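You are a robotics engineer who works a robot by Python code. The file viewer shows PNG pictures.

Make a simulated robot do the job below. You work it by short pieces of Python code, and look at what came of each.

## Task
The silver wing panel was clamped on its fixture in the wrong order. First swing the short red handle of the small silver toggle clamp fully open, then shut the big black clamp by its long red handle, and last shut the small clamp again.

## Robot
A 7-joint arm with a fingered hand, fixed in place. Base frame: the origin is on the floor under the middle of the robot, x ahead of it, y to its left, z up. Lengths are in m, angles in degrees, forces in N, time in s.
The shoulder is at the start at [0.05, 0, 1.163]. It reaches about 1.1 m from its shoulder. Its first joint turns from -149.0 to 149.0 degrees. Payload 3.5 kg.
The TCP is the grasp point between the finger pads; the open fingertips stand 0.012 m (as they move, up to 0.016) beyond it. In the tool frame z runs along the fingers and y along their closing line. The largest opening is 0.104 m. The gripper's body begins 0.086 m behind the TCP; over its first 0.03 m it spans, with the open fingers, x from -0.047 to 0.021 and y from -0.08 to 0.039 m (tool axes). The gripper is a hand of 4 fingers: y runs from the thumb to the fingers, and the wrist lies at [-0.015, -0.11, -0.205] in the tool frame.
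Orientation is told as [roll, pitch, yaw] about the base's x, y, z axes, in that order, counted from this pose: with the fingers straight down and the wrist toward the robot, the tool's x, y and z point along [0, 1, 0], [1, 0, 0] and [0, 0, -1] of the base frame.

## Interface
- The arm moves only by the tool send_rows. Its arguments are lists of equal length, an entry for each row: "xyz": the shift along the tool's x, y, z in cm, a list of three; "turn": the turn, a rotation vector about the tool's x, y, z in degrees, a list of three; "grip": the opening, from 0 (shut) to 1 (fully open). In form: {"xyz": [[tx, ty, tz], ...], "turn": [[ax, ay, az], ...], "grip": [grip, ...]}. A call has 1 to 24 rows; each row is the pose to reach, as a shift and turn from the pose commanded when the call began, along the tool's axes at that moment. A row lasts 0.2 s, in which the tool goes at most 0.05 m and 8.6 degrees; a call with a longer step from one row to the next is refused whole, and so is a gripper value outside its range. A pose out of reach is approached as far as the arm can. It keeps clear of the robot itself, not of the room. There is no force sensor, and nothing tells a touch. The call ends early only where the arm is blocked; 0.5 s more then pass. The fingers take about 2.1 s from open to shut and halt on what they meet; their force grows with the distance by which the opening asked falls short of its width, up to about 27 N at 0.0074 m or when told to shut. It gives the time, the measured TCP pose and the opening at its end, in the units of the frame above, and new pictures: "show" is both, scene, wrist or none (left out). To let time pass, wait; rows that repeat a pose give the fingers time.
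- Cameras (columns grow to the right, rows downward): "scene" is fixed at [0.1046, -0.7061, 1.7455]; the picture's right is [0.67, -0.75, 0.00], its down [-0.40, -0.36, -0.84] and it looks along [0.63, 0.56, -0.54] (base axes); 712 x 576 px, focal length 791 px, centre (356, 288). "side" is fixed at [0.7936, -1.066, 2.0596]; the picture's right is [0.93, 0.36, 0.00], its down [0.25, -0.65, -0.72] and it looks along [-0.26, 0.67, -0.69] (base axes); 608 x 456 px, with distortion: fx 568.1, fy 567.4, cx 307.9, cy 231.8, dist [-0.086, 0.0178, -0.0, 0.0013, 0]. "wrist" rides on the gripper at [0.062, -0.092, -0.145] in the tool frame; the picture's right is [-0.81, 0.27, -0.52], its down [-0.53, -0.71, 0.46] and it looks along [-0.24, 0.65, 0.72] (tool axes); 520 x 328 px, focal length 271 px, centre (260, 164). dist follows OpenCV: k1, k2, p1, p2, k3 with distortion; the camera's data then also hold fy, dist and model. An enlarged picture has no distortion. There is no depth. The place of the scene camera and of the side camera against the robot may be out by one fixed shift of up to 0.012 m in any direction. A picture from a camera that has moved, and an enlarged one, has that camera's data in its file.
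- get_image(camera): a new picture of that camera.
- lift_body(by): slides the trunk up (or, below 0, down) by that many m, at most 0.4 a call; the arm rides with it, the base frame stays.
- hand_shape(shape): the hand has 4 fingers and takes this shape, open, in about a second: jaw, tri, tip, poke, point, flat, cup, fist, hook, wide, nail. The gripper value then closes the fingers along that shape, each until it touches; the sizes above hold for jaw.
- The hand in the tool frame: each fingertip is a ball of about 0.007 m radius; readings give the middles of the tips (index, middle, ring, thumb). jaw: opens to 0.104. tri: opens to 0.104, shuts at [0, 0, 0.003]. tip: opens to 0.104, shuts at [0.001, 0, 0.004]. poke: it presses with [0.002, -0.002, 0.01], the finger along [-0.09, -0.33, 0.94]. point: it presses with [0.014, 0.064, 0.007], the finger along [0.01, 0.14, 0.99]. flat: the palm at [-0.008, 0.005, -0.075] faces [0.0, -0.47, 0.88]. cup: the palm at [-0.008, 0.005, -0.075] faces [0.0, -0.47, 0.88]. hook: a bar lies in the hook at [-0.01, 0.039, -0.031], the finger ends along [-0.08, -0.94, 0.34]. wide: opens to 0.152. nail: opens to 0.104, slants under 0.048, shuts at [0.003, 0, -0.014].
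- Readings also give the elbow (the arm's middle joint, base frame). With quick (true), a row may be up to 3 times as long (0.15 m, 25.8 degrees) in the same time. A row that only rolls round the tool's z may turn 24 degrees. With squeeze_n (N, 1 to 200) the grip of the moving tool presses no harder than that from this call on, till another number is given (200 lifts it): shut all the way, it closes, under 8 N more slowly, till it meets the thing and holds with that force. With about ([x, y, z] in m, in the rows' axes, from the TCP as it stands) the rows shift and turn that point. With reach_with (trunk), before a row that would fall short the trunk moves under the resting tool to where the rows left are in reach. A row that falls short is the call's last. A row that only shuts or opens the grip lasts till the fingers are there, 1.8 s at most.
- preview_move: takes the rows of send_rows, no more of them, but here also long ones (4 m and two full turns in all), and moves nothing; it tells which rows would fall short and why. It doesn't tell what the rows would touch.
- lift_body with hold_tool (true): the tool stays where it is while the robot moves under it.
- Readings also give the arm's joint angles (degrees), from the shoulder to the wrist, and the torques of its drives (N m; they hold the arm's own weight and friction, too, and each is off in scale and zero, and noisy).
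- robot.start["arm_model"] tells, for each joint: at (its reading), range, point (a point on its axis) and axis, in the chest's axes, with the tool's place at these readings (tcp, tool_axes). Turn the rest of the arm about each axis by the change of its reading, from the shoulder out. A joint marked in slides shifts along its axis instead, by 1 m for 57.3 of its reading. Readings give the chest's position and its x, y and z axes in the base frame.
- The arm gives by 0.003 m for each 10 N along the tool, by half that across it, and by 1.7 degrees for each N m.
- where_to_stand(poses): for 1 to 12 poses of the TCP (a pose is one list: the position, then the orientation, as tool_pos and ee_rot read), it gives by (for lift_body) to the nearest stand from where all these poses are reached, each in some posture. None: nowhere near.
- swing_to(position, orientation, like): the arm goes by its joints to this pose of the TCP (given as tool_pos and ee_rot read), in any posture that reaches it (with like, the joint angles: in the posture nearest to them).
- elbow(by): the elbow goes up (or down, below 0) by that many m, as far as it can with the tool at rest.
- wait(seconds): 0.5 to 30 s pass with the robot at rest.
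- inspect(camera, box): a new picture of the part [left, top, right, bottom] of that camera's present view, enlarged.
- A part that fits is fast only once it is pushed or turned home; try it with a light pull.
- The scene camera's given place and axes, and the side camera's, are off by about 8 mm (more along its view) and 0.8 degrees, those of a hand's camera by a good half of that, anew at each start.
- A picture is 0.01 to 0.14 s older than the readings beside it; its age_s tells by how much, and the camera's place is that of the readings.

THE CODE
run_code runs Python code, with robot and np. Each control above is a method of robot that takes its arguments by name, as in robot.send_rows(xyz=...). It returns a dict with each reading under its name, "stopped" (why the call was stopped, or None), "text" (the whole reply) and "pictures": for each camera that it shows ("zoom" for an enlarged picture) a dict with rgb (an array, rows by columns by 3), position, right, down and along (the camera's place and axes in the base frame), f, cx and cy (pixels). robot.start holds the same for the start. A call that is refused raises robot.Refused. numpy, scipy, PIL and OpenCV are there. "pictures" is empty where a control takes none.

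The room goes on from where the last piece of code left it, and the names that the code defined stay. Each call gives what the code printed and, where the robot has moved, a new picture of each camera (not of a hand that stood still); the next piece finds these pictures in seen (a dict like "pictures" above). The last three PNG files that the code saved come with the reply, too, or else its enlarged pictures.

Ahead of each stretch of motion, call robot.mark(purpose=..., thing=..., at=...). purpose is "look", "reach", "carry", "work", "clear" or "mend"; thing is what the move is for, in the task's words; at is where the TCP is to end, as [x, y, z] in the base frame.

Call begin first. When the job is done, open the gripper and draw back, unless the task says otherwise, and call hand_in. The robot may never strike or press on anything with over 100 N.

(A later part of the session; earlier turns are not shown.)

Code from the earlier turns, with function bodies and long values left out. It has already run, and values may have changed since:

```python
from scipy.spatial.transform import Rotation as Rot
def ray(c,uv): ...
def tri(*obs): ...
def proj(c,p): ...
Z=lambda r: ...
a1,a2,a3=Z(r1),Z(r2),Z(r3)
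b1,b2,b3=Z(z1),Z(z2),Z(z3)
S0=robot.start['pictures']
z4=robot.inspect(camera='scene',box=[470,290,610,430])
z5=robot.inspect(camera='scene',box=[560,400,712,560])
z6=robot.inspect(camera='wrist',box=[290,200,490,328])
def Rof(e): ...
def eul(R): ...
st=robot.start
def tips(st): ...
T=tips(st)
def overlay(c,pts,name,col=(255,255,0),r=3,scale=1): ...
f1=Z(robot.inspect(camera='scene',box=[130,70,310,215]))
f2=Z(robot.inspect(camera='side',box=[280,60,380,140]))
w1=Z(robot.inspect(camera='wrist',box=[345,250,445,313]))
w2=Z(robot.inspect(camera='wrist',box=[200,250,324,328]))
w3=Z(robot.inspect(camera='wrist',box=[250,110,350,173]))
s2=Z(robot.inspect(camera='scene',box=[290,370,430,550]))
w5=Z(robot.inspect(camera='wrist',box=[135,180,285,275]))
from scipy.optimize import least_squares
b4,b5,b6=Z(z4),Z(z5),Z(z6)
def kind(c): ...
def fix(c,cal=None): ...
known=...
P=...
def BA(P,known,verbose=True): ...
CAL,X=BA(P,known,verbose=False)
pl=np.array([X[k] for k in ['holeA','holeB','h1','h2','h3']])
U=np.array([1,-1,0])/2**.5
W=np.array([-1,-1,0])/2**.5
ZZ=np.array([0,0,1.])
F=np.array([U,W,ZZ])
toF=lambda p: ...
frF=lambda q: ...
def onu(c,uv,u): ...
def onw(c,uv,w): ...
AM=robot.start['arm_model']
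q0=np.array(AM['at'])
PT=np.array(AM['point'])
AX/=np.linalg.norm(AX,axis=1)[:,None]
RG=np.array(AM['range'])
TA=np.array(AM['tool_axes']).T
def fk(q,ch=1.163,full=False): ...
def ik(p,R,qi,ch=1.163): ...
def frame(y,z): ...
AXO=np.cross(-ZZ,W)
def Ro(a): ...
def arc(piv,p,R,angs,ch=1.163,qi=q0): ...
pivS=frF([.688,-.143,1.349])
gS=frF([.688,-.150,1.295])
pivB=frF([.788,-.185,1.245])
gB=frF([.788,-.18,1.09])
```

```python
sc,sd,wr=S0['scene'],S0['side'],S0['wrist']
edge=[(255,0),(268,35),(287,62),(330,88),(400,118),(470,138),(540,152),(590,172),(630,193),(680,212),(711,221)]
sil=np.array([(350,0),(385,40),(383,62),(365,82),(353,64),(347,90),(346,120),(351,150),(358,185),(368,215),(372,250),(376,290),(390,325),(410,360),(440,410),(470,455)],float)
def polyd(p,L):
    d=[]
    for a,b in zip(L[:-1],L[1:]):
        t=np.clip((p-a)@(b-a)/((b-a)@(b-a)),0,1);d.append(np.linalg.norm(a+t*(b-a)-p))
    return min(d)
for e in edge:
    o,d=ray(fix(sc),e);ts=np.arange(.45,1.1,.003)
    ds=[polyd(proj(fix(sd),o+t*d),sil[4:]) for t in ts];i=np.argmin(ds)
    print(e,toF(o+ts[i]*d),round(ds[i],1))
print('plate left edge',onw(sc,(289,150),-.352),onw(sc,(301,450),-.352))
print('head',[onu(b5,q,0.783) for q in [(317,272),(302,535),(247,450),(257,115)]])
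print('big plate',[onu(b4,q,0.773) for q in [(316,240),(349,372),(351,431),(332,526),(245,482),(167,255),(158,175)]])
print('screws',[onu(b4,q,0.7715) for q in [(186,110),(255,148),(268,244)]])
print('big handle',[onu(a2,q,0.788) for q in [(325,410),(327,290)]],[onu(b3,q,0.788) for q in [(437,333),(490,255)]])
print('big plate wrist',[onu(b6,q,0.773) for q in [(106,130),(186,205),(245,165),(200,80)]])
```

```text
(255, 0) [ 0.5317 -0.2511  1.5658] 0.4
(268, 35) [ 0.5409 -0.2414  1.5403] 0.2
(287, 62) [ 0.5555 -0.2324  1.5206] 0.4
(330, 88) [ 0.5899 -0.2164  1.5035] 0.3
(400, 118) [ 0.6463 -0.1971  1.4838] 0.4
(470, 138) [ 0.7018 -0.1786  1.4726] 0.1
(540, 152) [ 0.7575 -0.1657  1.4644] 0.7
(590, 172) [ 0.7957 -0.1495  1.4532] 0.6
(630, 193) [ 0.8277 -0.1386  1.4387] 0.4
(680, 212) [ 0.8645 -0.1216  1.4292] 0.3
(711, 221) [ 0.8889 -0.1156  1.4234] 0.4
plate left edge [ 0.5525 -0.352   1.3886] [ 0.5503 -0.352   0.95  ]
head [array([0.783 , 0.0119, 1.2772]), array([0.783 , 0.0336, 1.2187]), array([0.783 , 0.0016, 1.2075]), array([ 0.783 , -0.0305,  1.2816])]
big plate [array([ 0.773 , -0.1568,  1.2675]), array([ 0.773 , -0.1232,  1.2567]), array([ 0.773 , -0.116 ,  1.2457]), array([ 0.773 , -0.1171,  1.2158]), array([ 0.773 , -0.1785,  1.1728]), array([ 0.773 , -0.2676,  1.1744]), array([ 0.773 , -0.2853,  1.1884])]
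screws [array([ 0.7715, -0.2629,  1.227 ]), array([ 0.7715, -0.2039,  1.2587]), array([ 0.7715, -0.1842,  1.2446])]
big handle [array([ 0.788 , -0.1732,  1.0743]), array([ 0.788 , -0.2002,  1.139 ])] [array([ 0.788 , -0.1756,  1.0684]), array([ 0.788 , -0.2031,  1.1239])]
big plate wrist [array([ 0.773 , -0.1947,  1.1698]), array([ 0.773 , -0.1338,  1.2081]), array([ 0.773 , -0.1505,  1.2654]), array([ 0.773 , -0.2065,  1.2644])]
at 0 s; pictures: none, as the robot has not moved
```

```python
BOX={'plate':([.55,-.39,.92],[1.6,-.35,1.9]),'sbr':([.662,-.35,1.338],[.722,-.156,1.425]),'sbody':([.675,-.16,1.335],[.701,-.12,1.385]),
'sarm':([.68,-.22,1.38],[.695,-.128,1.445]),'shandle':([.678,-.158,1.277],[.698,-.138,1.33]),'grey':([.745,-.35,1.315],[.775,-.145,1.36]),
'bbody':([.77,-.35,1.17],[.805,-.115,1.32]),'barm':([.778,-.2,1.23],[.80,0,1.305]),'head':([.783,-.035,1.2],[.92,.08,1.31]),
'bhandle':([.775,-.22,1.055],[.802,-.16,1.2]),'panel1':([.525,-.35,1.50],[.6,-.2,1.9]),'panel2':([.6,-.35,1.43],[.72,-.16,1.9]),'panel3':([.72,-.35,1.42],[1.3,-.09,1.9])}
def handpts(g=1.0):
    h=0.007+g*0.052
    s=[]
    for x in (.006,-.011,-.028):
        s+=[(x,h,.004,.009),(x,h+.006,-.02,.011),(x,max(h,.03)+.005,-.045,.012),(x,.028,-.075,.014)]
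    s+=[(0,-h,.002,.009),(0,-h,-.025,.012),(0,-.5*h-.022,-.055,.014),(0,-.045,-.085,.02)]
    s+=[(-.012,0,-.1,.037),(-.013,-.045,-.125,.037),(-.015,-.075,-.16,.045),(-.015,-.11,-.205,.06),(.062,-.092,-.145,.025)]
    return np.array(s)
def clear(p,R,g,q=None,skip=(),ch=1.163):
    s=handpts(g);c=p+s[:,:3]@R.T;r=s[:,3]
    if q is not None:
        pts=fk(q,ch,True)[2];ex=np.array([pts[1]+t*(pts[5]-pts[1]) for t in np.linspace(.3,1,8)]);c=np.r_[c,ex];r=np.r_[r,[.06]*8]
    c=c@F.T;best=(9,'',0)
    for n,(lo,hi) in BOX.items():
        if n in skip: continue
        d=np.linalg.norm(np.maximum(0,np.maximum(np.array(lo)-c,c-np.array(hi))),axis=1)-r
        if d.min()<best[0]: best=(round(float(d.min()),3),n,int(d.argmin()))
    return best
def rows(path,base):
    p0,R0_=base
    return dict(xyz=[(R0_.T@(p-p0)*100).tolist() for p,R,g in path],turn=[Rot.from_matrix(R0_.T@R).as_rotvec(degrees=True).tolist() for p,R,g in path],grip=[float(g) for p,R,g in path])
def check(path,base,q,skip=(),ch=1.163):
    pp,RR=base;q=np.array(q,float)
    for p,R,g in path:
        q,e=ik(p,R,q,ch)
        print(np.round(toF(p),3),'step',round(np.linalg.norm(p-pp),3),round(np.degrees(Rot.from_matrix(RR.T@R).magnitude()),1),np.round(q,0),round(e,2),clear(p,R,g,q,skip,ch));pp,RR=p,R
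    return q
cmd=(np.array(st['tool_pos']),Rof(st['ee_rot']))
tilt=np.radians(50)
RS=frame(U,-W*np.cos(tilt)+ZZ*np.sin(tilt))
gS=frF([.688,-.149,1.296])
pre=gS-RS[:,2]*0.055
from scipy.spatial.transform import Slerp
def bez(pts,t):
    pts=[np.array(p,float) for p in pts]
    while len(pts)>1: pts=[a+(b-a)*t for a,b in zip(pts[:-1],pts[1:])]
    return pts[0]
def ease(n,a=0.15):
    t=(np.arange(n)+.5)/n;v=np.minimum(1,np.minimum(t,1-t)/a+.25);return np.cumsum(v)/v.sum()
sl=Slerp([0,1],Rot.from_matrix([cmd[1],RS]))
print(np.degrees(Rot.from_matrix(cmd[1].T@RS).magnitude()))
path=[(bez([cmd[0],frF([.52,-.2,1.30]),pre-RS[:,2]*.07,pre],t),sl(t).as_matrix(),1-.5*t) for t in ease(22,.1)]
check(path,cmd,st['joint angles'])
print(robot.preview_move(**rows(path,cmd))['text'])
```

```text
143.0817194724542
[ 0.483 -0.26   1.399] step 0.009 3.3 [  27.  137.    6.    6.   19. -102.  -16.] 0.0 (-0.006, 'panel1', 16)
[ 0.49  -0.25   1.384] step 0.018 6.4 [  31.  135.    5.    5.   26. -100.  -14.] 0.0 (-0.009, 'panel1', 16)
[ 0.499 -0.24   1.37 ] step 0.02 6.9 [ 36. 133.   5.   5.  33. -98. -13.] 0.0 (0.002, 'panel1', 16)
[ 0.509 -0.228  1.355] step 0.021 6.9 [ 40. 130.   5.   5.  41. -96. -12.] 0.0 (0.023, 'panel1', 16)
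[ 0.52  -0.217  1.341] step 0.021 6.9 [ 44. 126.   4.   4.  48. -94. -12.] 0.0 (0.019, 'panel2', 16)
[ 0.532 -0.205  1.327] step 0.022 6.9 [ 47. 123.   4.   4.  54. -92. -11.] 0.0 (0.017, 'panel2', 16)
[ 0.545 -0.193  1.314] step 0.022 6.9 [ 50. 119.   4.   4.  60. -91. -11.] 0.0 (0.032, 'panel2', 16)
[ 0.558 -0.181  1.302] step 0.022 6.9 [ 53. 115.   4.   4.  66. -89. -11.] 0.0 (0.024, 'sbr', 10)
[ 0.572 -0.17   1.29 ] step 0.021 6.9 [ 55. 111.   4.   4.  72. -88. -11.] 0.0 (0.021, 'sbr', 6)
[ 0.585 -0.159  1.28 ] step 0.021 6.9 [ 56. 107.   4.   4.  78. -87. -11.] 0.0 (0.012, 'shandle', 10)
[ 0.599 -0.148  1.27 ] step 0.02 6.9 [ 57. 104.   4.   4.  83. -85. -11.] 0.0 (0.009, 'shandle', 10)
[ 0.612 -0.138  1.262] step 0.019 6.9 [ 58. 100.   5.   5.  89. -84. -10.] 0.0 (0.003, 'shandle', 5)
[ 0.625 -0.129  1.254] step 0.017 6.9 [ 59.  97.   5.   5.  94. -83.  -9.] 0.0 (0.003, 'shandle', 1)
[ 0.638 -0.122  1.248] step 0.016 6.9 [ 59.  94.   5.   5.  99. -81.  -8.] 0.0 (0.004, 'shandle', 0)
[ 0.649 -0.115  1.244] step 0.014 6.9 [ 59.  91.   5.   5. 104. -80.  -7.] 0.0 (0.012, 'shandle', 0)
[ 0.659 -0.11   1.241] step 0.012 6.9 [ 58.  89.   5.   5. 110. -78.  -6.] 0.0 (0.02, 'shandle', 0)
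[ 0.668 -0.106  1.239] step 0.01 6.9 [ 57.  87.   5.   5. 115. -76.  -5.] 0.0 (0.027, 'shandle', 0)
[ 0.676 -0.105  1.239] step 0.008 6.9 [ 56.  85.   5.   5. 120. -73.  -4.] 0.0 (0.032, 'shandle', 0)
[ 0.682 -0.105  1.241] step 0.006 6.9 [ 55.  84.   5.   5. 126. -70.  -3.] 0.0 (0.033, 'bbody', 9)
[ 0.686 -0.107  1.245] step 0.006 6.9 [ 53.  83.   5.   5. 132. -67.  -2.] 0.0 (0.031, 'bbody', 9)
[ 0.688 -0.111  1.25 ] step 0.007 6.4 [ 51.  82.   4.   4. 138. -64.  -2.] 0.0 (0.031, 'bbody', 9)
[ 0.688 -0.114  1.254] step 0.004 3.3 [ 49.  82.   4.   4. 141. -62.  -2.] 0.0 (0.029, 'shandle', 4)
every row is in reach
fingertips at the last pose, as now bent (base frame): [[0.606, -0.45, 1.261], [0.617, -0.441, 1.25], [0.624, -0.433, 1.236], [0.526, -0.364, 1.256]]
at 0 s; pictures: scene, wrist, side
```

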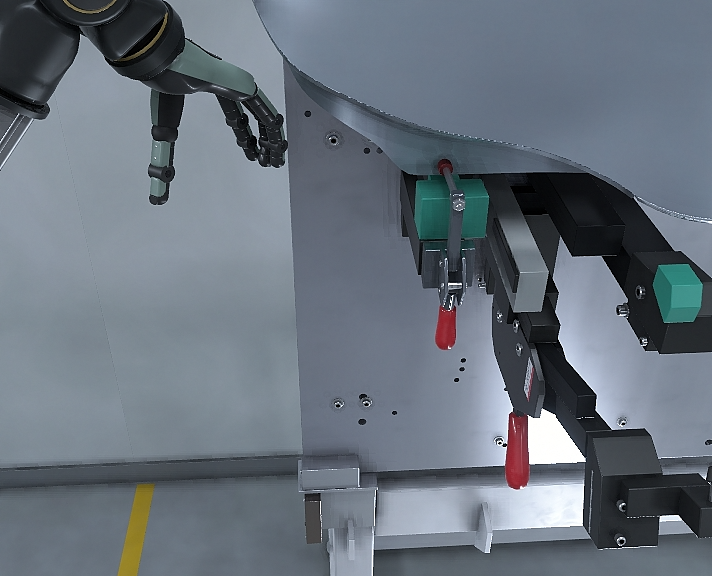

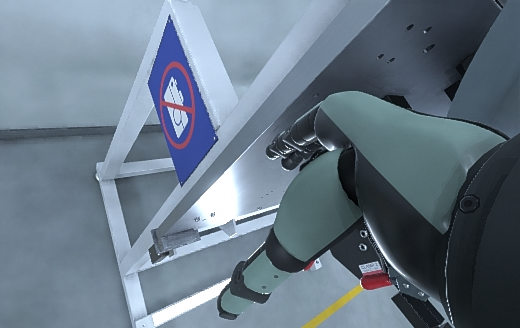

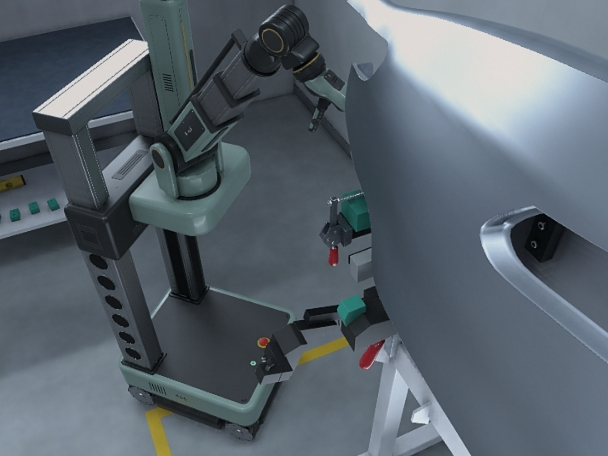

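```python
pre=gS-RS[:,2]*0.06
path=[(bez([cmd[0],frF([.455,-.17,1.34]),frF([.64,-.05,1.19]),pre],t),sl(t).as_matrix(),1-.5*t) for t in ease(21,.1)]
check(path,cmd,st['joint angles'])
```

```text
[ 0.479 -0.257  1.401] step 0.009 3.5 [  27.  138.    6.    6.   19. -103.  -15.] 0.0 (-0.001, 'panel1', 16)
[ 0.478 -0.243  1.39 ] step 0.018 6.9 [  32.  137.    5.    5.   27. -102.  -13.] 0.0 (-0.002, 'panel1', 16)
[ 0.48  -0.229  1.378] step 0.019 7.2 [  37.  135.    5.    5.   35. -100.  -12.] 0.0 (0.004, 'panel1', 16)
[ 0.484 -0.214  1.365] step 0.02 7.2 [ 42. 132.   4.   4.  43. -99. -11.] 0.0 (0.024, 'panel1', 16)
[ 0.491 -0.2    1.352] step 0.021 7.2 [ 47. 129.   4.   4.  51. -97. -10.] 0.0 (0.046, 'panel2', 10)
[ 0.5   -0.185  1.339] step 0.021 7.2 [ 51. 125.   4.   4.  57. -95. -10.] 0.0 (0.048, 'panel2', 16)
[ 0.51  -0.172  1.325] step 0.022 7.2 [ 54. 121.   3.   3.  64. -94.  -9.] 0.0 (0.055, 'panel2', 2)
[ 0.522 -0.158  1.312] step 0.022 7.2 [ 56. 117.   3.   3.  70. -92.  -9.] 0.0 (0.06, 'sbr', 10)
[ 0.535 -0.146  1.299] step 0.022 7.2 [ 58. 112.   3.   3.  76. -91.  -9.] 0.0 (0.059, 'sbr', 10)
[ 0.549 -0.135  1.287] step 0.022 7.2 [ 60. 108.   3.   3.  81. -89.  -9.] 0.0 (0.055, 'shandle', 10)
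[ 0.564 -0.124  1.275] step 0.021 7.2 [ 61. 104.   4.   4.  87. -88.  -9.] 0.0 (0.046, 'shandle', 9)
[ 0.579 -0.115  1.265] step 0.021 7.2 [ 61. 100.   4.   4.  92. -86.  -8.] 0.0 (0.041, 'shandle', 5)
[ 0.595 -0.108  1.255] step 0.019 7.2 [ 62.  96.   4.   4.  97. -85.  -8.] 0.0 (0.04, 'shandle', 0)
[ 0.61  -0.102  1.248] step 0.018 7.2 [ 61.  93.   4.   4. 102. -83.  -7.] 0.0 (0.033, 'shandle', 0)
[ 0.625 -0.097  1.242] step 0.017 7.2 [ 61.  90.   4.   4. 108. -81.  -6.] 0.0 (0.032, 'shandle', 0)
[ 0.639 -0.095  1.238] step 0.015 7.2 [ 59.  87.   4.   4. 113. -78.  -5.] 0.0 (0.036, 'shandle', 0)
[ 0.652 -0.094  1.236] step 0.013 7.2 [ 58.  85.   4.   4. 119. -75.  -4.] 0.0 (0.04, 'shandle', 0)
[ 0.665 -0.096  1.237] step 0.012 7.2 [ 56.  83.   5.   5. 125. -72.  -3.] 0.0 (0.04, 'shandle', 0)
[ 0.675 -0.1    1.24 ] step 0.012 7.2 [ 54.  82.   4.   4. 131. -69.  -2.] 0.0 (0.039, 'shandle', 0)
[ 0.684 -0.106  1.246] step 0.012 6.9 [ 51.  82.   4.   4. 137. -65.  -2.] 0.0 (0.034, 'bbody', 9)
[ 0.688 -0.11   1.25 ] step 0.007 3.5 [ 50.  82.   4.   4. 141. -62.  -2.] 0.0 (0.032, 'bbody', 9)
at 0 s; pictures: none, as the robot has not moved
```

```python
def go(path,show='both',**kw):
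    global cmd,st
    r=robot.send_rows(**rows(path,cmd),show=show,**kw)
    cmd=(path[-1][0].copy(),path[-1][1].copy());st=r
    p=np.array(r['tool_pos']);R=Rof(r['ee_rot'])
    print(r['text']);print('stopped',r['stopped'],'F',toF(p),'err(F)',toF(p-cmd[0]),'rot err',Rot.from_matrix(R@cmd[1].T).as_rotvec(degrees=True)@F.T)
    return r
robot.mark(purpose='reach',thing='short red handle of the small silver toggle clamp',at=gS.tolist())
m1=go(path)
```

```text
t: 5.6
tool_pos: [0.5651, -0.4073, 1.2511]
ee_rot: [140.0, 0.0, -45.2]
grip_width: 0.0519
shape: jaw
fingertips: [[0.0056, 0.0331, 0.0045], [-0.0111, 0.0332, 0.0044], [-0.0263, 0.0337, 0.0001], [0.0, -0.0337, 0.0034]]
joint angles: [49.6, 81.8, 4.3, 4.3, 140.8, -62.2, -2.0]
joint torques: [-0.6, 17.54, -8.75, -2.58, 0.73, -0.46, -0.42]
elbow: [0.3362, -0.3401, 1.1021]
joints allow a turn about the tool's z of: [110.0, -30.0]
trunk travel left (down, up): [-0.648, 0.062]
chest position: [-0.0006, -0.0004, 1.163]
chest axes: [[1.0, 0.0, 0.0006], [0.0, 1.0, 0.0002], [-0.0006, -0.0002, 1.0]]
stopped None F [ 0.6876 -0.1116  1.2511] err(F) [-0.0004 -0.0011  0.0011] rot err [-0.   0.  -0.2]
at 6 s; pictures: scene, wrist, side
```

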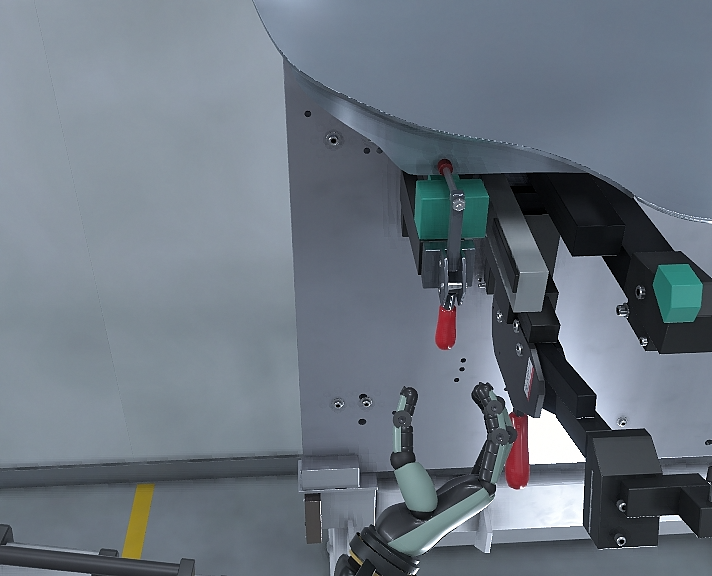

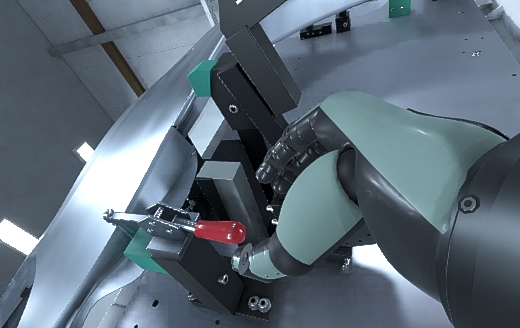

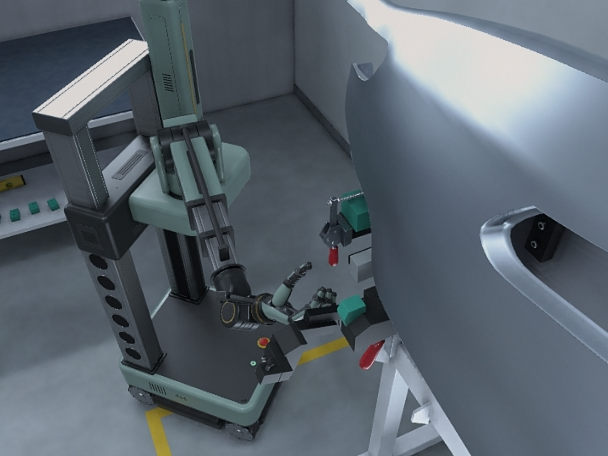

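```python
S1=dict(seen);T1=tips(m1)
g1=Z(robot.inspect(camera='wrist',box=[135,180,262,260]))
g2=Z(robot.inspect(camera='scene',box=[385,295,535,416]))
g3=Z(robot.inspect(camera='side',box=[280,235,380,310]))
overlay(fix(g1),[X['riv_L_out'],X['riv_L_low']],'o1.png');overlay(fix(g2),T1,'o2.png');overlay(fix(g3),T1,'o3.png')
print([proj(fix(g2),t) for t in T1],[proj(fix(g3),t) for t in T1])
```

```text
[array([475.5704, 458.9782]), array([456.9027, 457.1712]), array([443.9459, 476.9787]), array([121.2282, 480.1857])] [array([260.9839, 336.5238]), array([298.3586, 345.9276]), array([324.145 , 364.8286]), array([178.8917, 193.4839])]
at 6 s; pictures: o1.png, o2.png, o3.png
```

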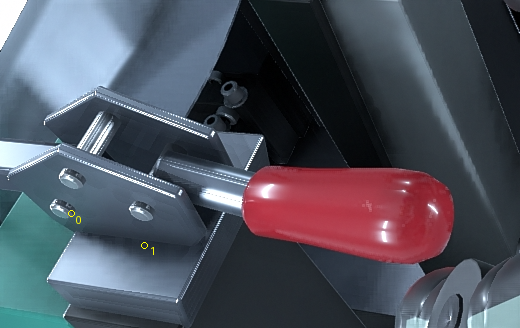

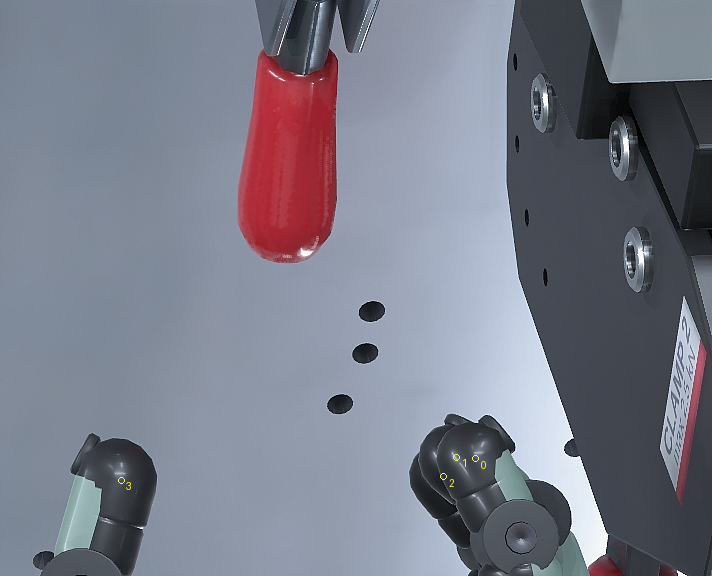

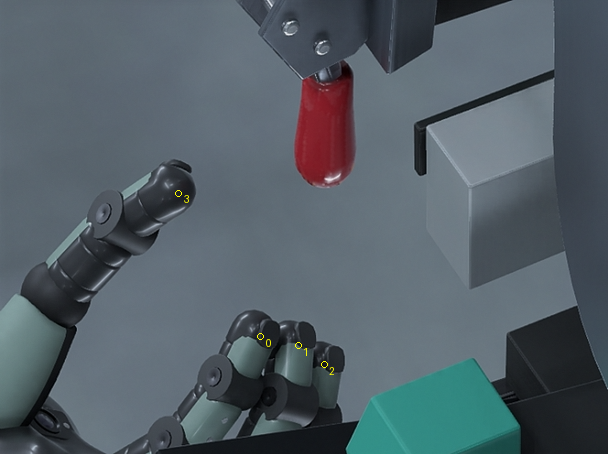

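```python
known+=[(g2,(120,476),T1[3]),(g2,(473,458),T1[0]),(g3,(174,188),T1[3]),(g3,(253,333),T1[0])]
P['riv_L_out'].append((g1,(71,180)));P['riv_L_low'].append((g1,(141,212)))
P['riv_L_up']=[(b1,(284,113)),(g1,(61,210))]
P['sh_end']=[(b1,(310,480)),(b2,(271,384)),(w1,(120,167)),(g1,(408,216))]
P['sh_top']=[(b1,(322,328)),(b2,(273,316)),(w1,(236,152)),(g1,(256,201))]
P['base_bl']=[(b1,(203,231)),(g1,(178,302))]
P['base_br'].append((g1,(263,137)))
del P['riv_R_out']
CAL,X=BA(P,known)
for k in X: print(k,toF(X[k]))
print('R rivets',[onu(b2,q,0.6995) for q in [(281,236),(242,275),(269,291)]])
```

```text
[[ 0.0021  0.0048  0.0137 -0.023   0.0018  0.0079]
 [ 0.0012  0.0066  0.0031 -0.0021  0.0067  0.008 ]
 [ 0.0006 -0.0008 -0.0086 -0.0064 -0.0105 -0.007 ]]
bolt_end [ 0.5816 -0.3942  1.4344] [np.float64(0.2), np.float64(0.5)]
riv_L_out [ 0.5726 -0.3894  1.3608] [np.float64(0.4), np.float64(0.7), np.float64(0.9)]
riv_L_low [ 0.58   -0.382   1.3481] [np.float64(0.4), np.float64(0.6), np.float64(0.6)]
green_tr [ 0.6317 -0.3904  1.4227] [np.float64(0.1), np.float64(0.2)]
green_br [ 0.6325 -0.3898  1.3821] [np.float64(0.2), np.float64(0.4)]
base_tr [ 0.6136 -0.3926  1.3798] [np.float64(0.3), np.float64(0.7)]
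base_br [ 0.6138 -0.3931  1.341 ] [np.float64(0.7), np.float64(0.8), np.float64(0.6)]
bh_end [ 0.6838 -0.4309  1.0662] [np.float64(0.1), np.float64(0.2)]
grey_tr [ 0.6527 -0.4443  1.3586] [np.float64(0.2), np.float64(0.4)]
grey_br [ 0.6546 -0.4429  1.3156] [np.float64(0.5), np.float64(1.3)]
bar_tr [ 0.5972 -0.5287  1.3043] [np.float64(0.3), np.float64(0.6)]
bar_tl [ 0.588  -0.5174  1.3035] [np.float64(0.0), np.float64(0.0)]
bar_br [ 0.5958 -0.5316  1.2828] [np.float64(0.3), np.float64(0.7)]
boltA [ 0.6637 -0.179   1.0354] [np.float64(0.2), np.float64(0.6)]
boltB [ 0.6904 -0.2045  1.0341] [np.float64(0.4), np.float64(0.9)]
holeA [ 0.6884 -0.1987  1.0006] [np.float64(0.1), np.float64(0.3)]
holeB [ 0.7186 -0.2287  1.0141] [np.float64(0.1), np.float64(0.2)]
boltC [ 0.819  -0.3338  0.9535] [np.float64(0.2), np.float64(0.6)]
h1 [ 0.775  -0.2834  1.0652] [np.float64(0.1), np.float64(0.4)]
h2 [ 0.7789 -0.2878  1.0828] [np.float64(0.1), np.float64(0.2)]
h3 [ 0.7802 -0.288   1.0969] [np.float64(0.2), np.float64(0.5)]
blk_r [ 0.6641 -0.2139  0.9439] [np.float64(0.5), np.float64(1.2)]
blk_l [ 0.6134 -0.159   0.9421] [np.float64(0.6), np.float64(1.5)]
lab_tl [ 0.6543 -0.4374  1.2195] [np.float64(0.0), np.float64(0.1)]
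lab_tr [ 0.6547 -0.4377  1.2592] [np.float64(0.2), np.float64(0.6)]
scr1 [ 0.6869 -0.4022  1.2598] [np.float64(0.4), np.float64(1.2)]
scr2 [ 0.6731 -0.4164  1.2464] [np.float64(0.0), np.float64(0.0)]
head_tr [ 0.5808 -0.5971  1.2763] [np.float64(0.1), np.float64(0.2)]
head_tl [ 0.5479 -0.564   1.2766] [np.float64(0.3), np.float64(0.8)]
head2_tr [ 0.6008 -0.5765  1.2875] [np.float64(0.0), np.float64(0.1)]
head2_tl [ 0.5678 -0.5436  1.2881] [np.float64(0.1), np.float64(0.1)]
riv_L_up [ 0.5826 -0.3791  1.374 ] [np.float64(0.2), np.float64(0.3)]
sh_end [ 0.5926 -0.3843  1.2891] [np.float64(1.0), np.float64(0.1), np.float64(1.5), np.float64(0.5)]
sh_top [ 0.5916 -0.3841  1.3253] [np.float64(0.6), np.float64(0.9), np.float64(1.2), np.float64(3.7)]
base_bl [ 0.5834 -0.3624  1.341 ] [np.float64(0.2), np.float64(0.3)]
[array([0.6, 0.4]), array([0.8, 0.4]), array([-0.7,  0.4]), array([-3.7, -0.5]), array([ 0.1, -0.6]), array([ 1. , -1.1]), array([-4.2, -0.9]), array([  2.9, -31.7]), array([-1.7,  0.5]), array([-1.1, -0.1]), array([0.2, 0.4]), array([ 0.9, -0.3])]
bolt_end [ 0.69   -0.1326  1.4344]
riv_L_out [ 0.6802 -0.1295  1.3608]
riv_L_low [ 0.6802 -0.1401  1.3481]
green_tr [ 0.7228 -0.1706  1.4227]
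green_br [ 0.7228 -0.1716  1.3821]
base_tr [ 0.7115 -0.1563  1.3798]
base_br [ 0.712  -0.1561  1.341 ]
bh_end [ 0.7882 -0.1788  1.0662]
grey_tr [ 0.7757 -0.1474  1.3586]
grey_br [ 0.776  -0.1496  1.3156]
bar_tr [ 0.7961 -0.0484  1.3043]
bar_tl [ 0.7817 -0.0499  1.3035]
bar_br [ 0.7971 -0.0454  1.2828]
boltA [ 0.5959 -0.3427  1.0354]
boltB [ 0.6328 -0.3435  1.0341]
holeA [ 0.6273 -0.3462  1.0006]
holeB [ 0.6698 -0.3464  1.0141]
boltC [ 0.8151 -0.3431  0.9535]
h1 [ 0.7484 -0.3476  1.0652]
h2 [ 0.7543 -0.3473  1.0828]
h3 [ 0.7553 -0.348   1.0969]
blk_r [ 0.6208 -0.3184  0.9439]
blk_l [ 0.5462 -0.3213  0.9421]
lab_tl [ 0.772  -0.1534  1.2195]
lab_tr [ 0.7724 -0.1534  1.2592]
scr1 [ 0.7701 -0.2013  1.2598]
scr2 [ 0.7704 -0.1815  1.2464]
head_tr [0.833  0.0115 1.2763]
head_tl [0.7863 0.0114 1.2766]
head2_tr [ 0.8324 -0.0172  1.2875]
head2_tl [ 0.7859 -0.0171  1.2881]
riv_L_up [ 0.6801 -0.1439  1.374 ]
sh_end [ 0.6908 -0.1473  1.2891]
sh_top [ 0.69   -0.1467  1.3253]
base_bl [ 0.6688 -0.1563  1.341 ]
R rivets [array([ 0.6995, -0.1438,  1.3733]), array([ 0.6995, -0.1293,  1.3606]), array([ 0.6995, -0.1401,  1.3483])]
at 6 s; pictures: none, as the robot has not moved
```

```python
pivS=frF([.690,-.140,1.348]);gS=frF([.6903,-.1455,1.298])
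p0=cmd[0].copy()
path=[(p0+(gS-p0)*t,RS,g) for t,g in [(.2,.5),(.5,.48),(.78,.45),(.94,.42),(1,.4)]]+[(gS,RS,0)]
robot.mark(purpose='reach',thing='short red handle of the small silver toggle clamp',at=gS.tolist())
m2=go(path)
k1=robot.inspect(camera='scene',box=[385,260,535,400]);k2=robot.inspect(camera='side',box=[285,190,395,300]);k3=robot.inspect(camera='wrist',box=[150,120,340,260])
```

```text
t: 9.2
tool_pos: [0.5911, -0.3865, 1.2993]
ee_rot: [140.2, 0.0, -45.2]
grip_width: 0.0062
shape: jaw
fingertips: [[0.0043, 0.0107, 0.0047], [-0.0108, 0.0102, 0.005], [-0.0275, 0.003, -0.0007], [0.0001, -0.0141, 0.0022]]
joint angles: [46.0, 86.8, 4.2, 4.2, 141.1, -56.0, -1.6]
joint torques: [-2.11, 16.53, -3.95, -0.17, 0.16, -0.46, -0.62]
elbow: [0.3595, -0.3174, 1.1403]
joints allow a turn about the tool's z of: [120.0, -30.0]
trunk travel left (down, up): [-0.648, 0.062]
chest position: [-0.0009, -0.0003, 1.1624]
chest axes: [[1.0, -0.0001, 0.0009], [0.0001, 1.0, 0.0003], [-0.0009, -0.0003, 1.0]]
stopped None F [ 0.6913 -0.1447  1.2993] err(F) [0.001  0.0008 0.0013] rot err [ 0.2     0.0003 -0.2   ]
at 9 s; pictures: scene, wrist, side, 028_zoom.png, 029_zoom.png, 030_zoom.png
```

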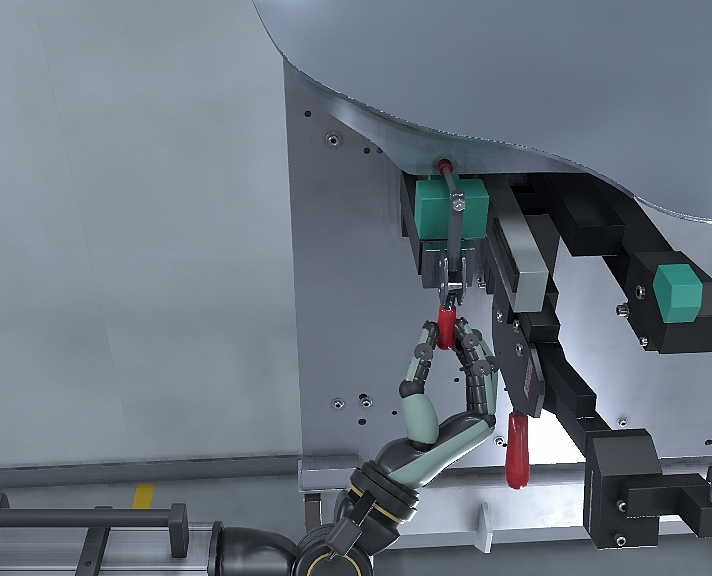

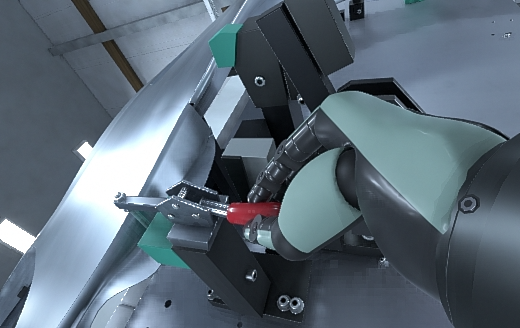

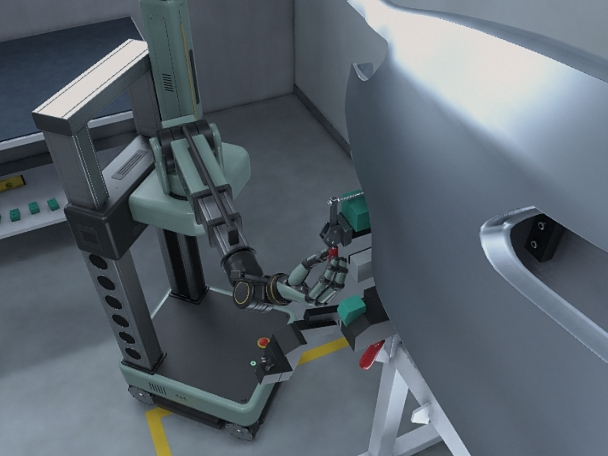

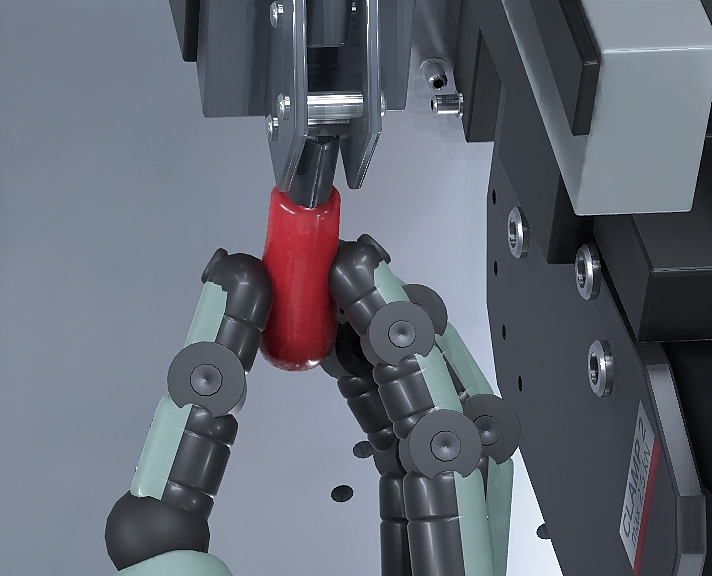

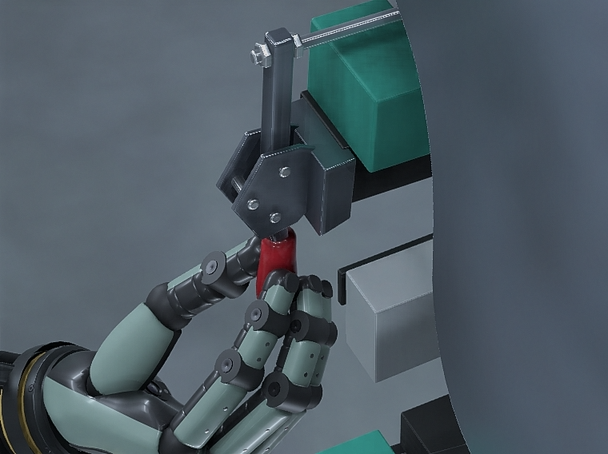

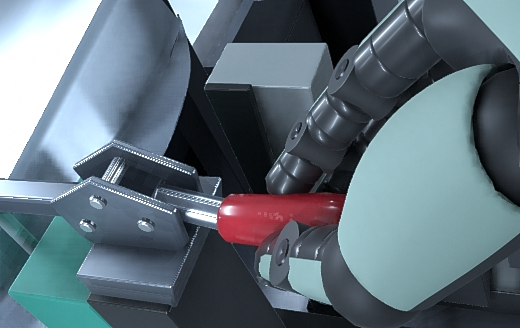

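```python
def onarc(piv,p,R,a): return piv+Ro(a)@(p-piv),Ro(a)@R
angs=[2,5,9,14,20,26,32,38,43,45]
path=[(*onarc(pivS,gS,RS,a),0) for a in angs]
robot.mark(purpose='work',thing='short red handle of the small silver toggle clamp: swing open',at=onarc(pivS,gS,RS,70)[0].tolist())
m3=go(path)
k1=robot.inspect(camera='scene',box=[385,190,565,400]);k2=robot.inspect(camera='side',box=[275,180,395,290]);k3=robot.inspect(camera='wrist',box=[110,130,320,290])
```

```text
t: 11.8
tool_pos: [0.564, -0.4113, 1.3083]
ee_rot: [95.2, 0.0, -45.3]
grip_width: 0.0
shape: jaw
fingertips: [[0.0078, 0.0003, 0.0026], [-0.0082, 0.0022, 0.0035], [-0.0274, 0.0036, 0.0002], [0.0001, 0.003, -0.0002]]
joint angles: [58.3, 101.5, 4.9, 4.9, 89.2, -65.7, 13.9]
joint torques: [-0.41, 18.78, 9.32, 5.88, 0.98, 0.32, -0.37]
elbow: [0.2911, -0.3892, 1.2577]
joints allow a turn about the tool's z of: [100.0, -80.0]
trunk travel left (down, up): [-0.648, 0.062]
chest position: [-0.0006, -0.0002, 1.1623]
chest axes: [[1.0, 0.0, 0.0007], [0.0, 1.0, 0.0003], [-0.0007, -0.0003, 1.0]]
stopped None F [ 0.6896 -0.108   1.3083] err(F) [-0.0007  0.0006 -0.0005] rot err [ 0.2     0.0005 -0.3   ]
at 12 s; pictures: scene, wrist, side, 033_zoom.png, 034_zoom.png, 035_zoom.png
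```

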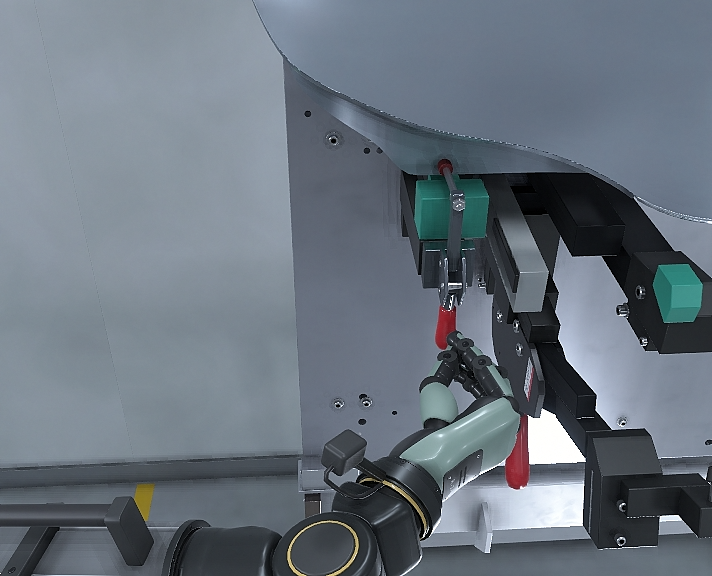

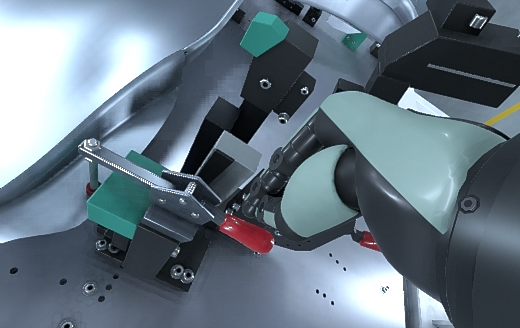

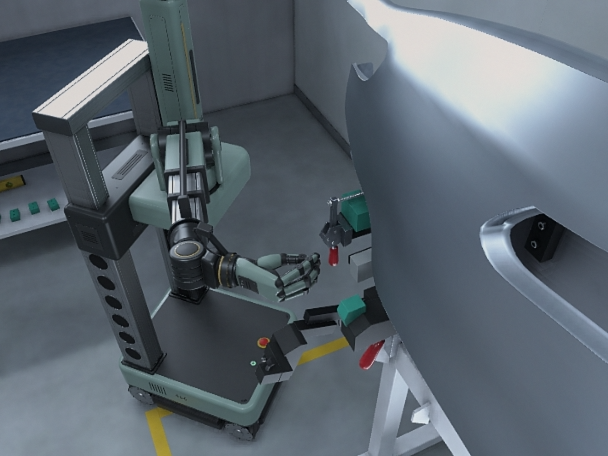

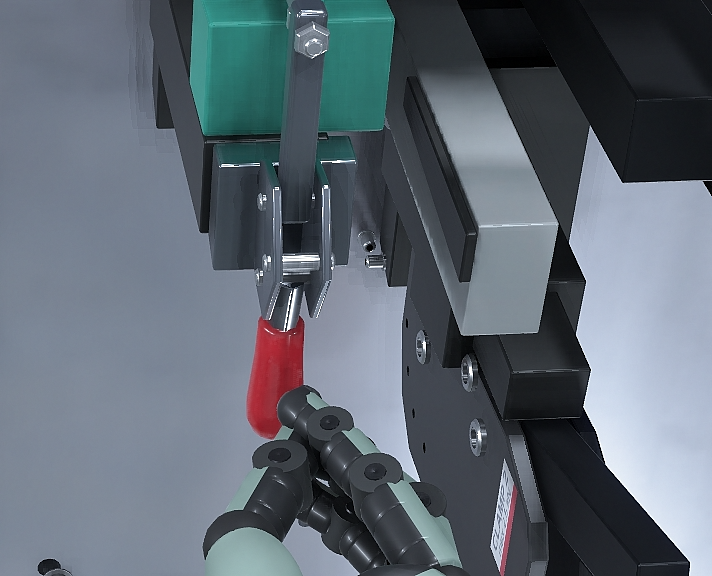

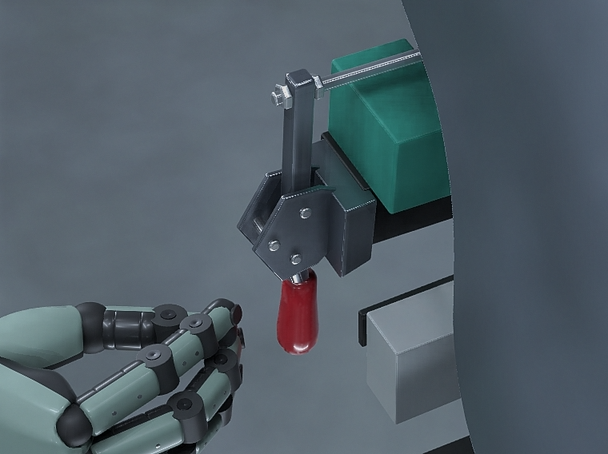

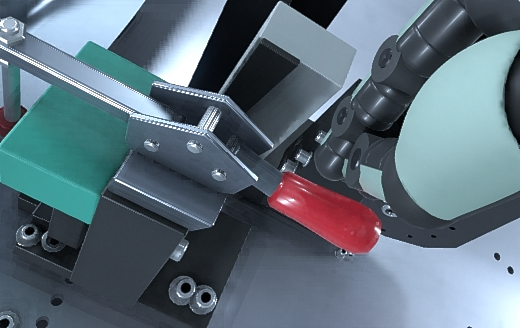

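```python
S3=dict(seen)
BAR=np.array([-.01,.039,-.031])
def hookR(yaw,tilt=0):
    a=np.radians(yaw);R=frame(-W*np.cos(a)-U*np.sin(a),U*np.cos(a)-W*np.sin(a))
    return Rot.from_rotvec(W*np.radians(tilt)).as_matrix()@R
qn=np.array(st['joint angles']);qB=np.array([44,108,2,2,67,-40,-151.])
bS=frF([.690,-.147,1.293])
for yaw in (0,15,30):
    R=hookR(yaw);print('small yaw',yaw);arc(pivS,bS-R@BAR,R,[0,30,60,90,105],qi=qB)
pivB=frF([.789,-.258,1.229]);bB=frF([.789,-.188,1.09])
for yaw in (0,20):
  for ch in (1.163,1.0):
    R=Ro(26)@hookR(yaw);print('big yaw',yaw,ch);arc(pivB,bB-R@BAR,R,[0,30,60,90,110],qi=qB,ch=ch)
```

```text
small yaw 0
0 [  49.  106.    3.    3.   73.  -44. -157.] 0.0 wrist [0.5169 0.0012 1.298 ] tcp [ 0.721 -0.108  1.283]
30 [  50.  114.    4.    4.   46.  -56. -158.] 0.0 wrist [0.5169 0.0072 1.3759] tcp [ 0.721  -0.0798  1.3077]
60 [  46.  120.    5.    5.   20.  -65. -165.] 0.0 wrist [ 0.5169 -0.0266  1.4463] tcp [ 0.721  -0.0677  1.3432]
90 [  38.  124.    5.    5.   -7.  -71. -172.] 0.58 wrist [ 0.517  -0.0972  1.4899] tcp [ 0.721 -0.075  1.38 ]
105 [  32.  124.    6.    6.  -24.  -73. -172.] 2.0 wrist [ 0.5181 -0.149   1.492 ] tcp [ 0.721  -0.0855  1.3957]
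small yaw 15
0 [  53.  104.    4.    4.   82.  -61. -164.] 0.0 wrist [0.5615 0.0413 1.298 ] tcp [ 0.73   -0.1174  1.283 ]
30 [  53.  114.    5.    5.   54.  -72. -163.] 0.0 wrist [0.5615 0.0418 1.3959] tcp [ 0.73   -0.0879  1.303 ]
60 [  48.  121.    6.    6.   26.  -81. -167.] 0.0 wrist [ 0.5615 -0.0066  1.4809] tcp [ 0.73   -0.0724  1.3351]
90 [  38.  125.    7.    7.   -5.  -87. -172.] 0.91 wrist [ 0.5617 -0.0986  1.5301] tcp [ 0.73   -0.075   1.3706]
105 [  32.  124.    7.    7.  -22.  -88. -172.] 2.3 wrist [ 0.5628 -0.1576  1.5319] tcp [ 0.73   -0.0831  1.3867]
small yaw 30
0 [  55.  103.    6.    6.   87.  -78. -167.] 0.0 wrist [0.6149 0.0684 1.298 ] tcp [ 0.7363 -0.1287  1.283 ]
30 [  55.  113.    7.    7.   59.  -87. -165.] 0.0 wrist [0.6149 0.0653 1.4094] tcp [ 0.7363 -0.0977  1.2973]
60 [  49.  120.    8.    8.   29.  -96. -169.] 0.0 wrist [0.6149 0.0069 1.5044] tcp [ 0.7363 -0.0781  1.3253]
90 [  39.  124.    9.    9.   -3. -101. -172.] 1.08 wrist [ 0.6153 -0.0973  1.5575] tcp [ 0.7363 -0.075   1.3593]
105 [  33.  124.    9.    9.  -20. -103. -172.] 2.45 wrist [ 0.6165 -0.1599  1.5602] tcp [ 0.7363 -0.0801  1.3757]
big yaw 0 1.163
0 [  42.   91.    5.    5.   57.  -35. -172.] 0.98 wrist [ 0.6161 -0.0642  1.1707] tcp [ 0.82   -0.1486  1.0981]
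30 [  44.  100.    5.    5.   27.  -45. -170.] 0.0 wrist [ 0.6159 -0.0496  1.2702] tcp [ 0.82   -0.0978  1.1704]
60 [  39.  109.    6.    6.   -3.  -56. -171.] 0.0 wrist [ 0.6159 -0.0983  1.3695] tcp [ 0.82   -0.0899  1.2583]
90 [  29.  113.    7.    7.  -35.  -65. -172.] 1.48 wrist [ 0.6166 -0.2037  1.423 ] tcp [ 0.82   -0.1271  1.3384]
110 [  22.  112.    8.    8.  -55.  -68. -172.] 3.09 wrist [ 0.6188 -0.284   1.4185] tcp [ 0.82   -0.1724  1.3766]
big yaw 0 1.0
0 [  43.  105.    6.    6.   47.  -44. -159.] 0.0 wrist [ 0.6159 -0.057   1.1599] tcp [ 0.82   -0.1486  1.0981]
30 [  44.  115.    7.    7.   22.  -59. -163.] 0.0 wrist [ 0.6159 -0.0496  1.2702] tcp [ 0.82   -0.0978  1.1704]
60 [  39.  122.    8.    8.   -3.  -69. -172.] 0.04 wrist [ 0.6159 -0.0987  1.3695] tcp [ 0.82   -0.0899  1.2583]
90 [  28.  124.   10.   10.  -35.  -74. -172.] 3.39 wrist [ 0.6192 -0.2178  1.4165] tcp [ 0.82   -0.1271  1.3384]
110 [  21.  122.   10.   10.  -56.  -75. -172.] 5.84 wrist [ 0.6251 -0.3001  1.4047] tcp [ 0.82   -0.1724  1.3766]
big yaw 20 1.163
0 [  46.   93.    7.    7.   59.  -59. -172.] 1.71 wrist [ 0.6778 -0.0218  1.1986] tcp [ 0.8315 -0.1602  1.0924]
30 [  46.  103.    7.    7.   30.  -69. -172.] 0.35 wrist [ 0.6774 -0.0244  1.3139] tcp [ 0.8315 -0.105   1.1596]
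60 [  39.  112.    8.    8.   -0.  -78. -172.] 0.43 wrist [ 0.6775 -0.0987  1.42  ] tcp [ 0.8315 -0.0908  1.2454]
90 [  29.  115.   10.   10.  -32.  -86. -172.] 1.92 wrist [ 0.6784 -0.2255  1.4695] tcp [ 0.8315 -0.1214  1.3268]
110 [  21.  113.   10.   10.  -53.  -89. -172.] 3.48 wrist [ 0.6804 -0.3169  1.4596] tcp [ 0.8315 -0.1631  1.3676]
big yaw 20 1.0
0 [  47.  106.    8.    8.   57.  -67. -166.] 0.0 wrist [ 0.6775 -0.0116  1.1821] tcp [ 0.8315 -0.1602  1.0924]
30 [  46.  116.    9.    9.   29.  -80. -167.] 0.0 wrist [ 0.6775 -0.0213  1.3122] tcp [ 0.8315 -0.105   1.1596]
60 [  39.  123.   11.   11.    0.  -90. -172.] 0.44 wrist [ 0.6775 -0.0979  1.4201] tcp [ 0.8315 -0.0908  1.2454]
90 [  28.  125.   12.   12.  -33.  -95. -172.] 3.69 wrist [ 0.6807 -0.2323  1.4676] tcp [ 0.8315 -0.1214  1.3268]
110 [  21.  123.   13.   13.  -54.  -95. -172.] 6.12 wrist [ 0.6854 -0.3256  1.4546] tcp [ 0.8315 -0.1631  1.3676]
at 12 s; pictures: none, as the robot has not moved
```

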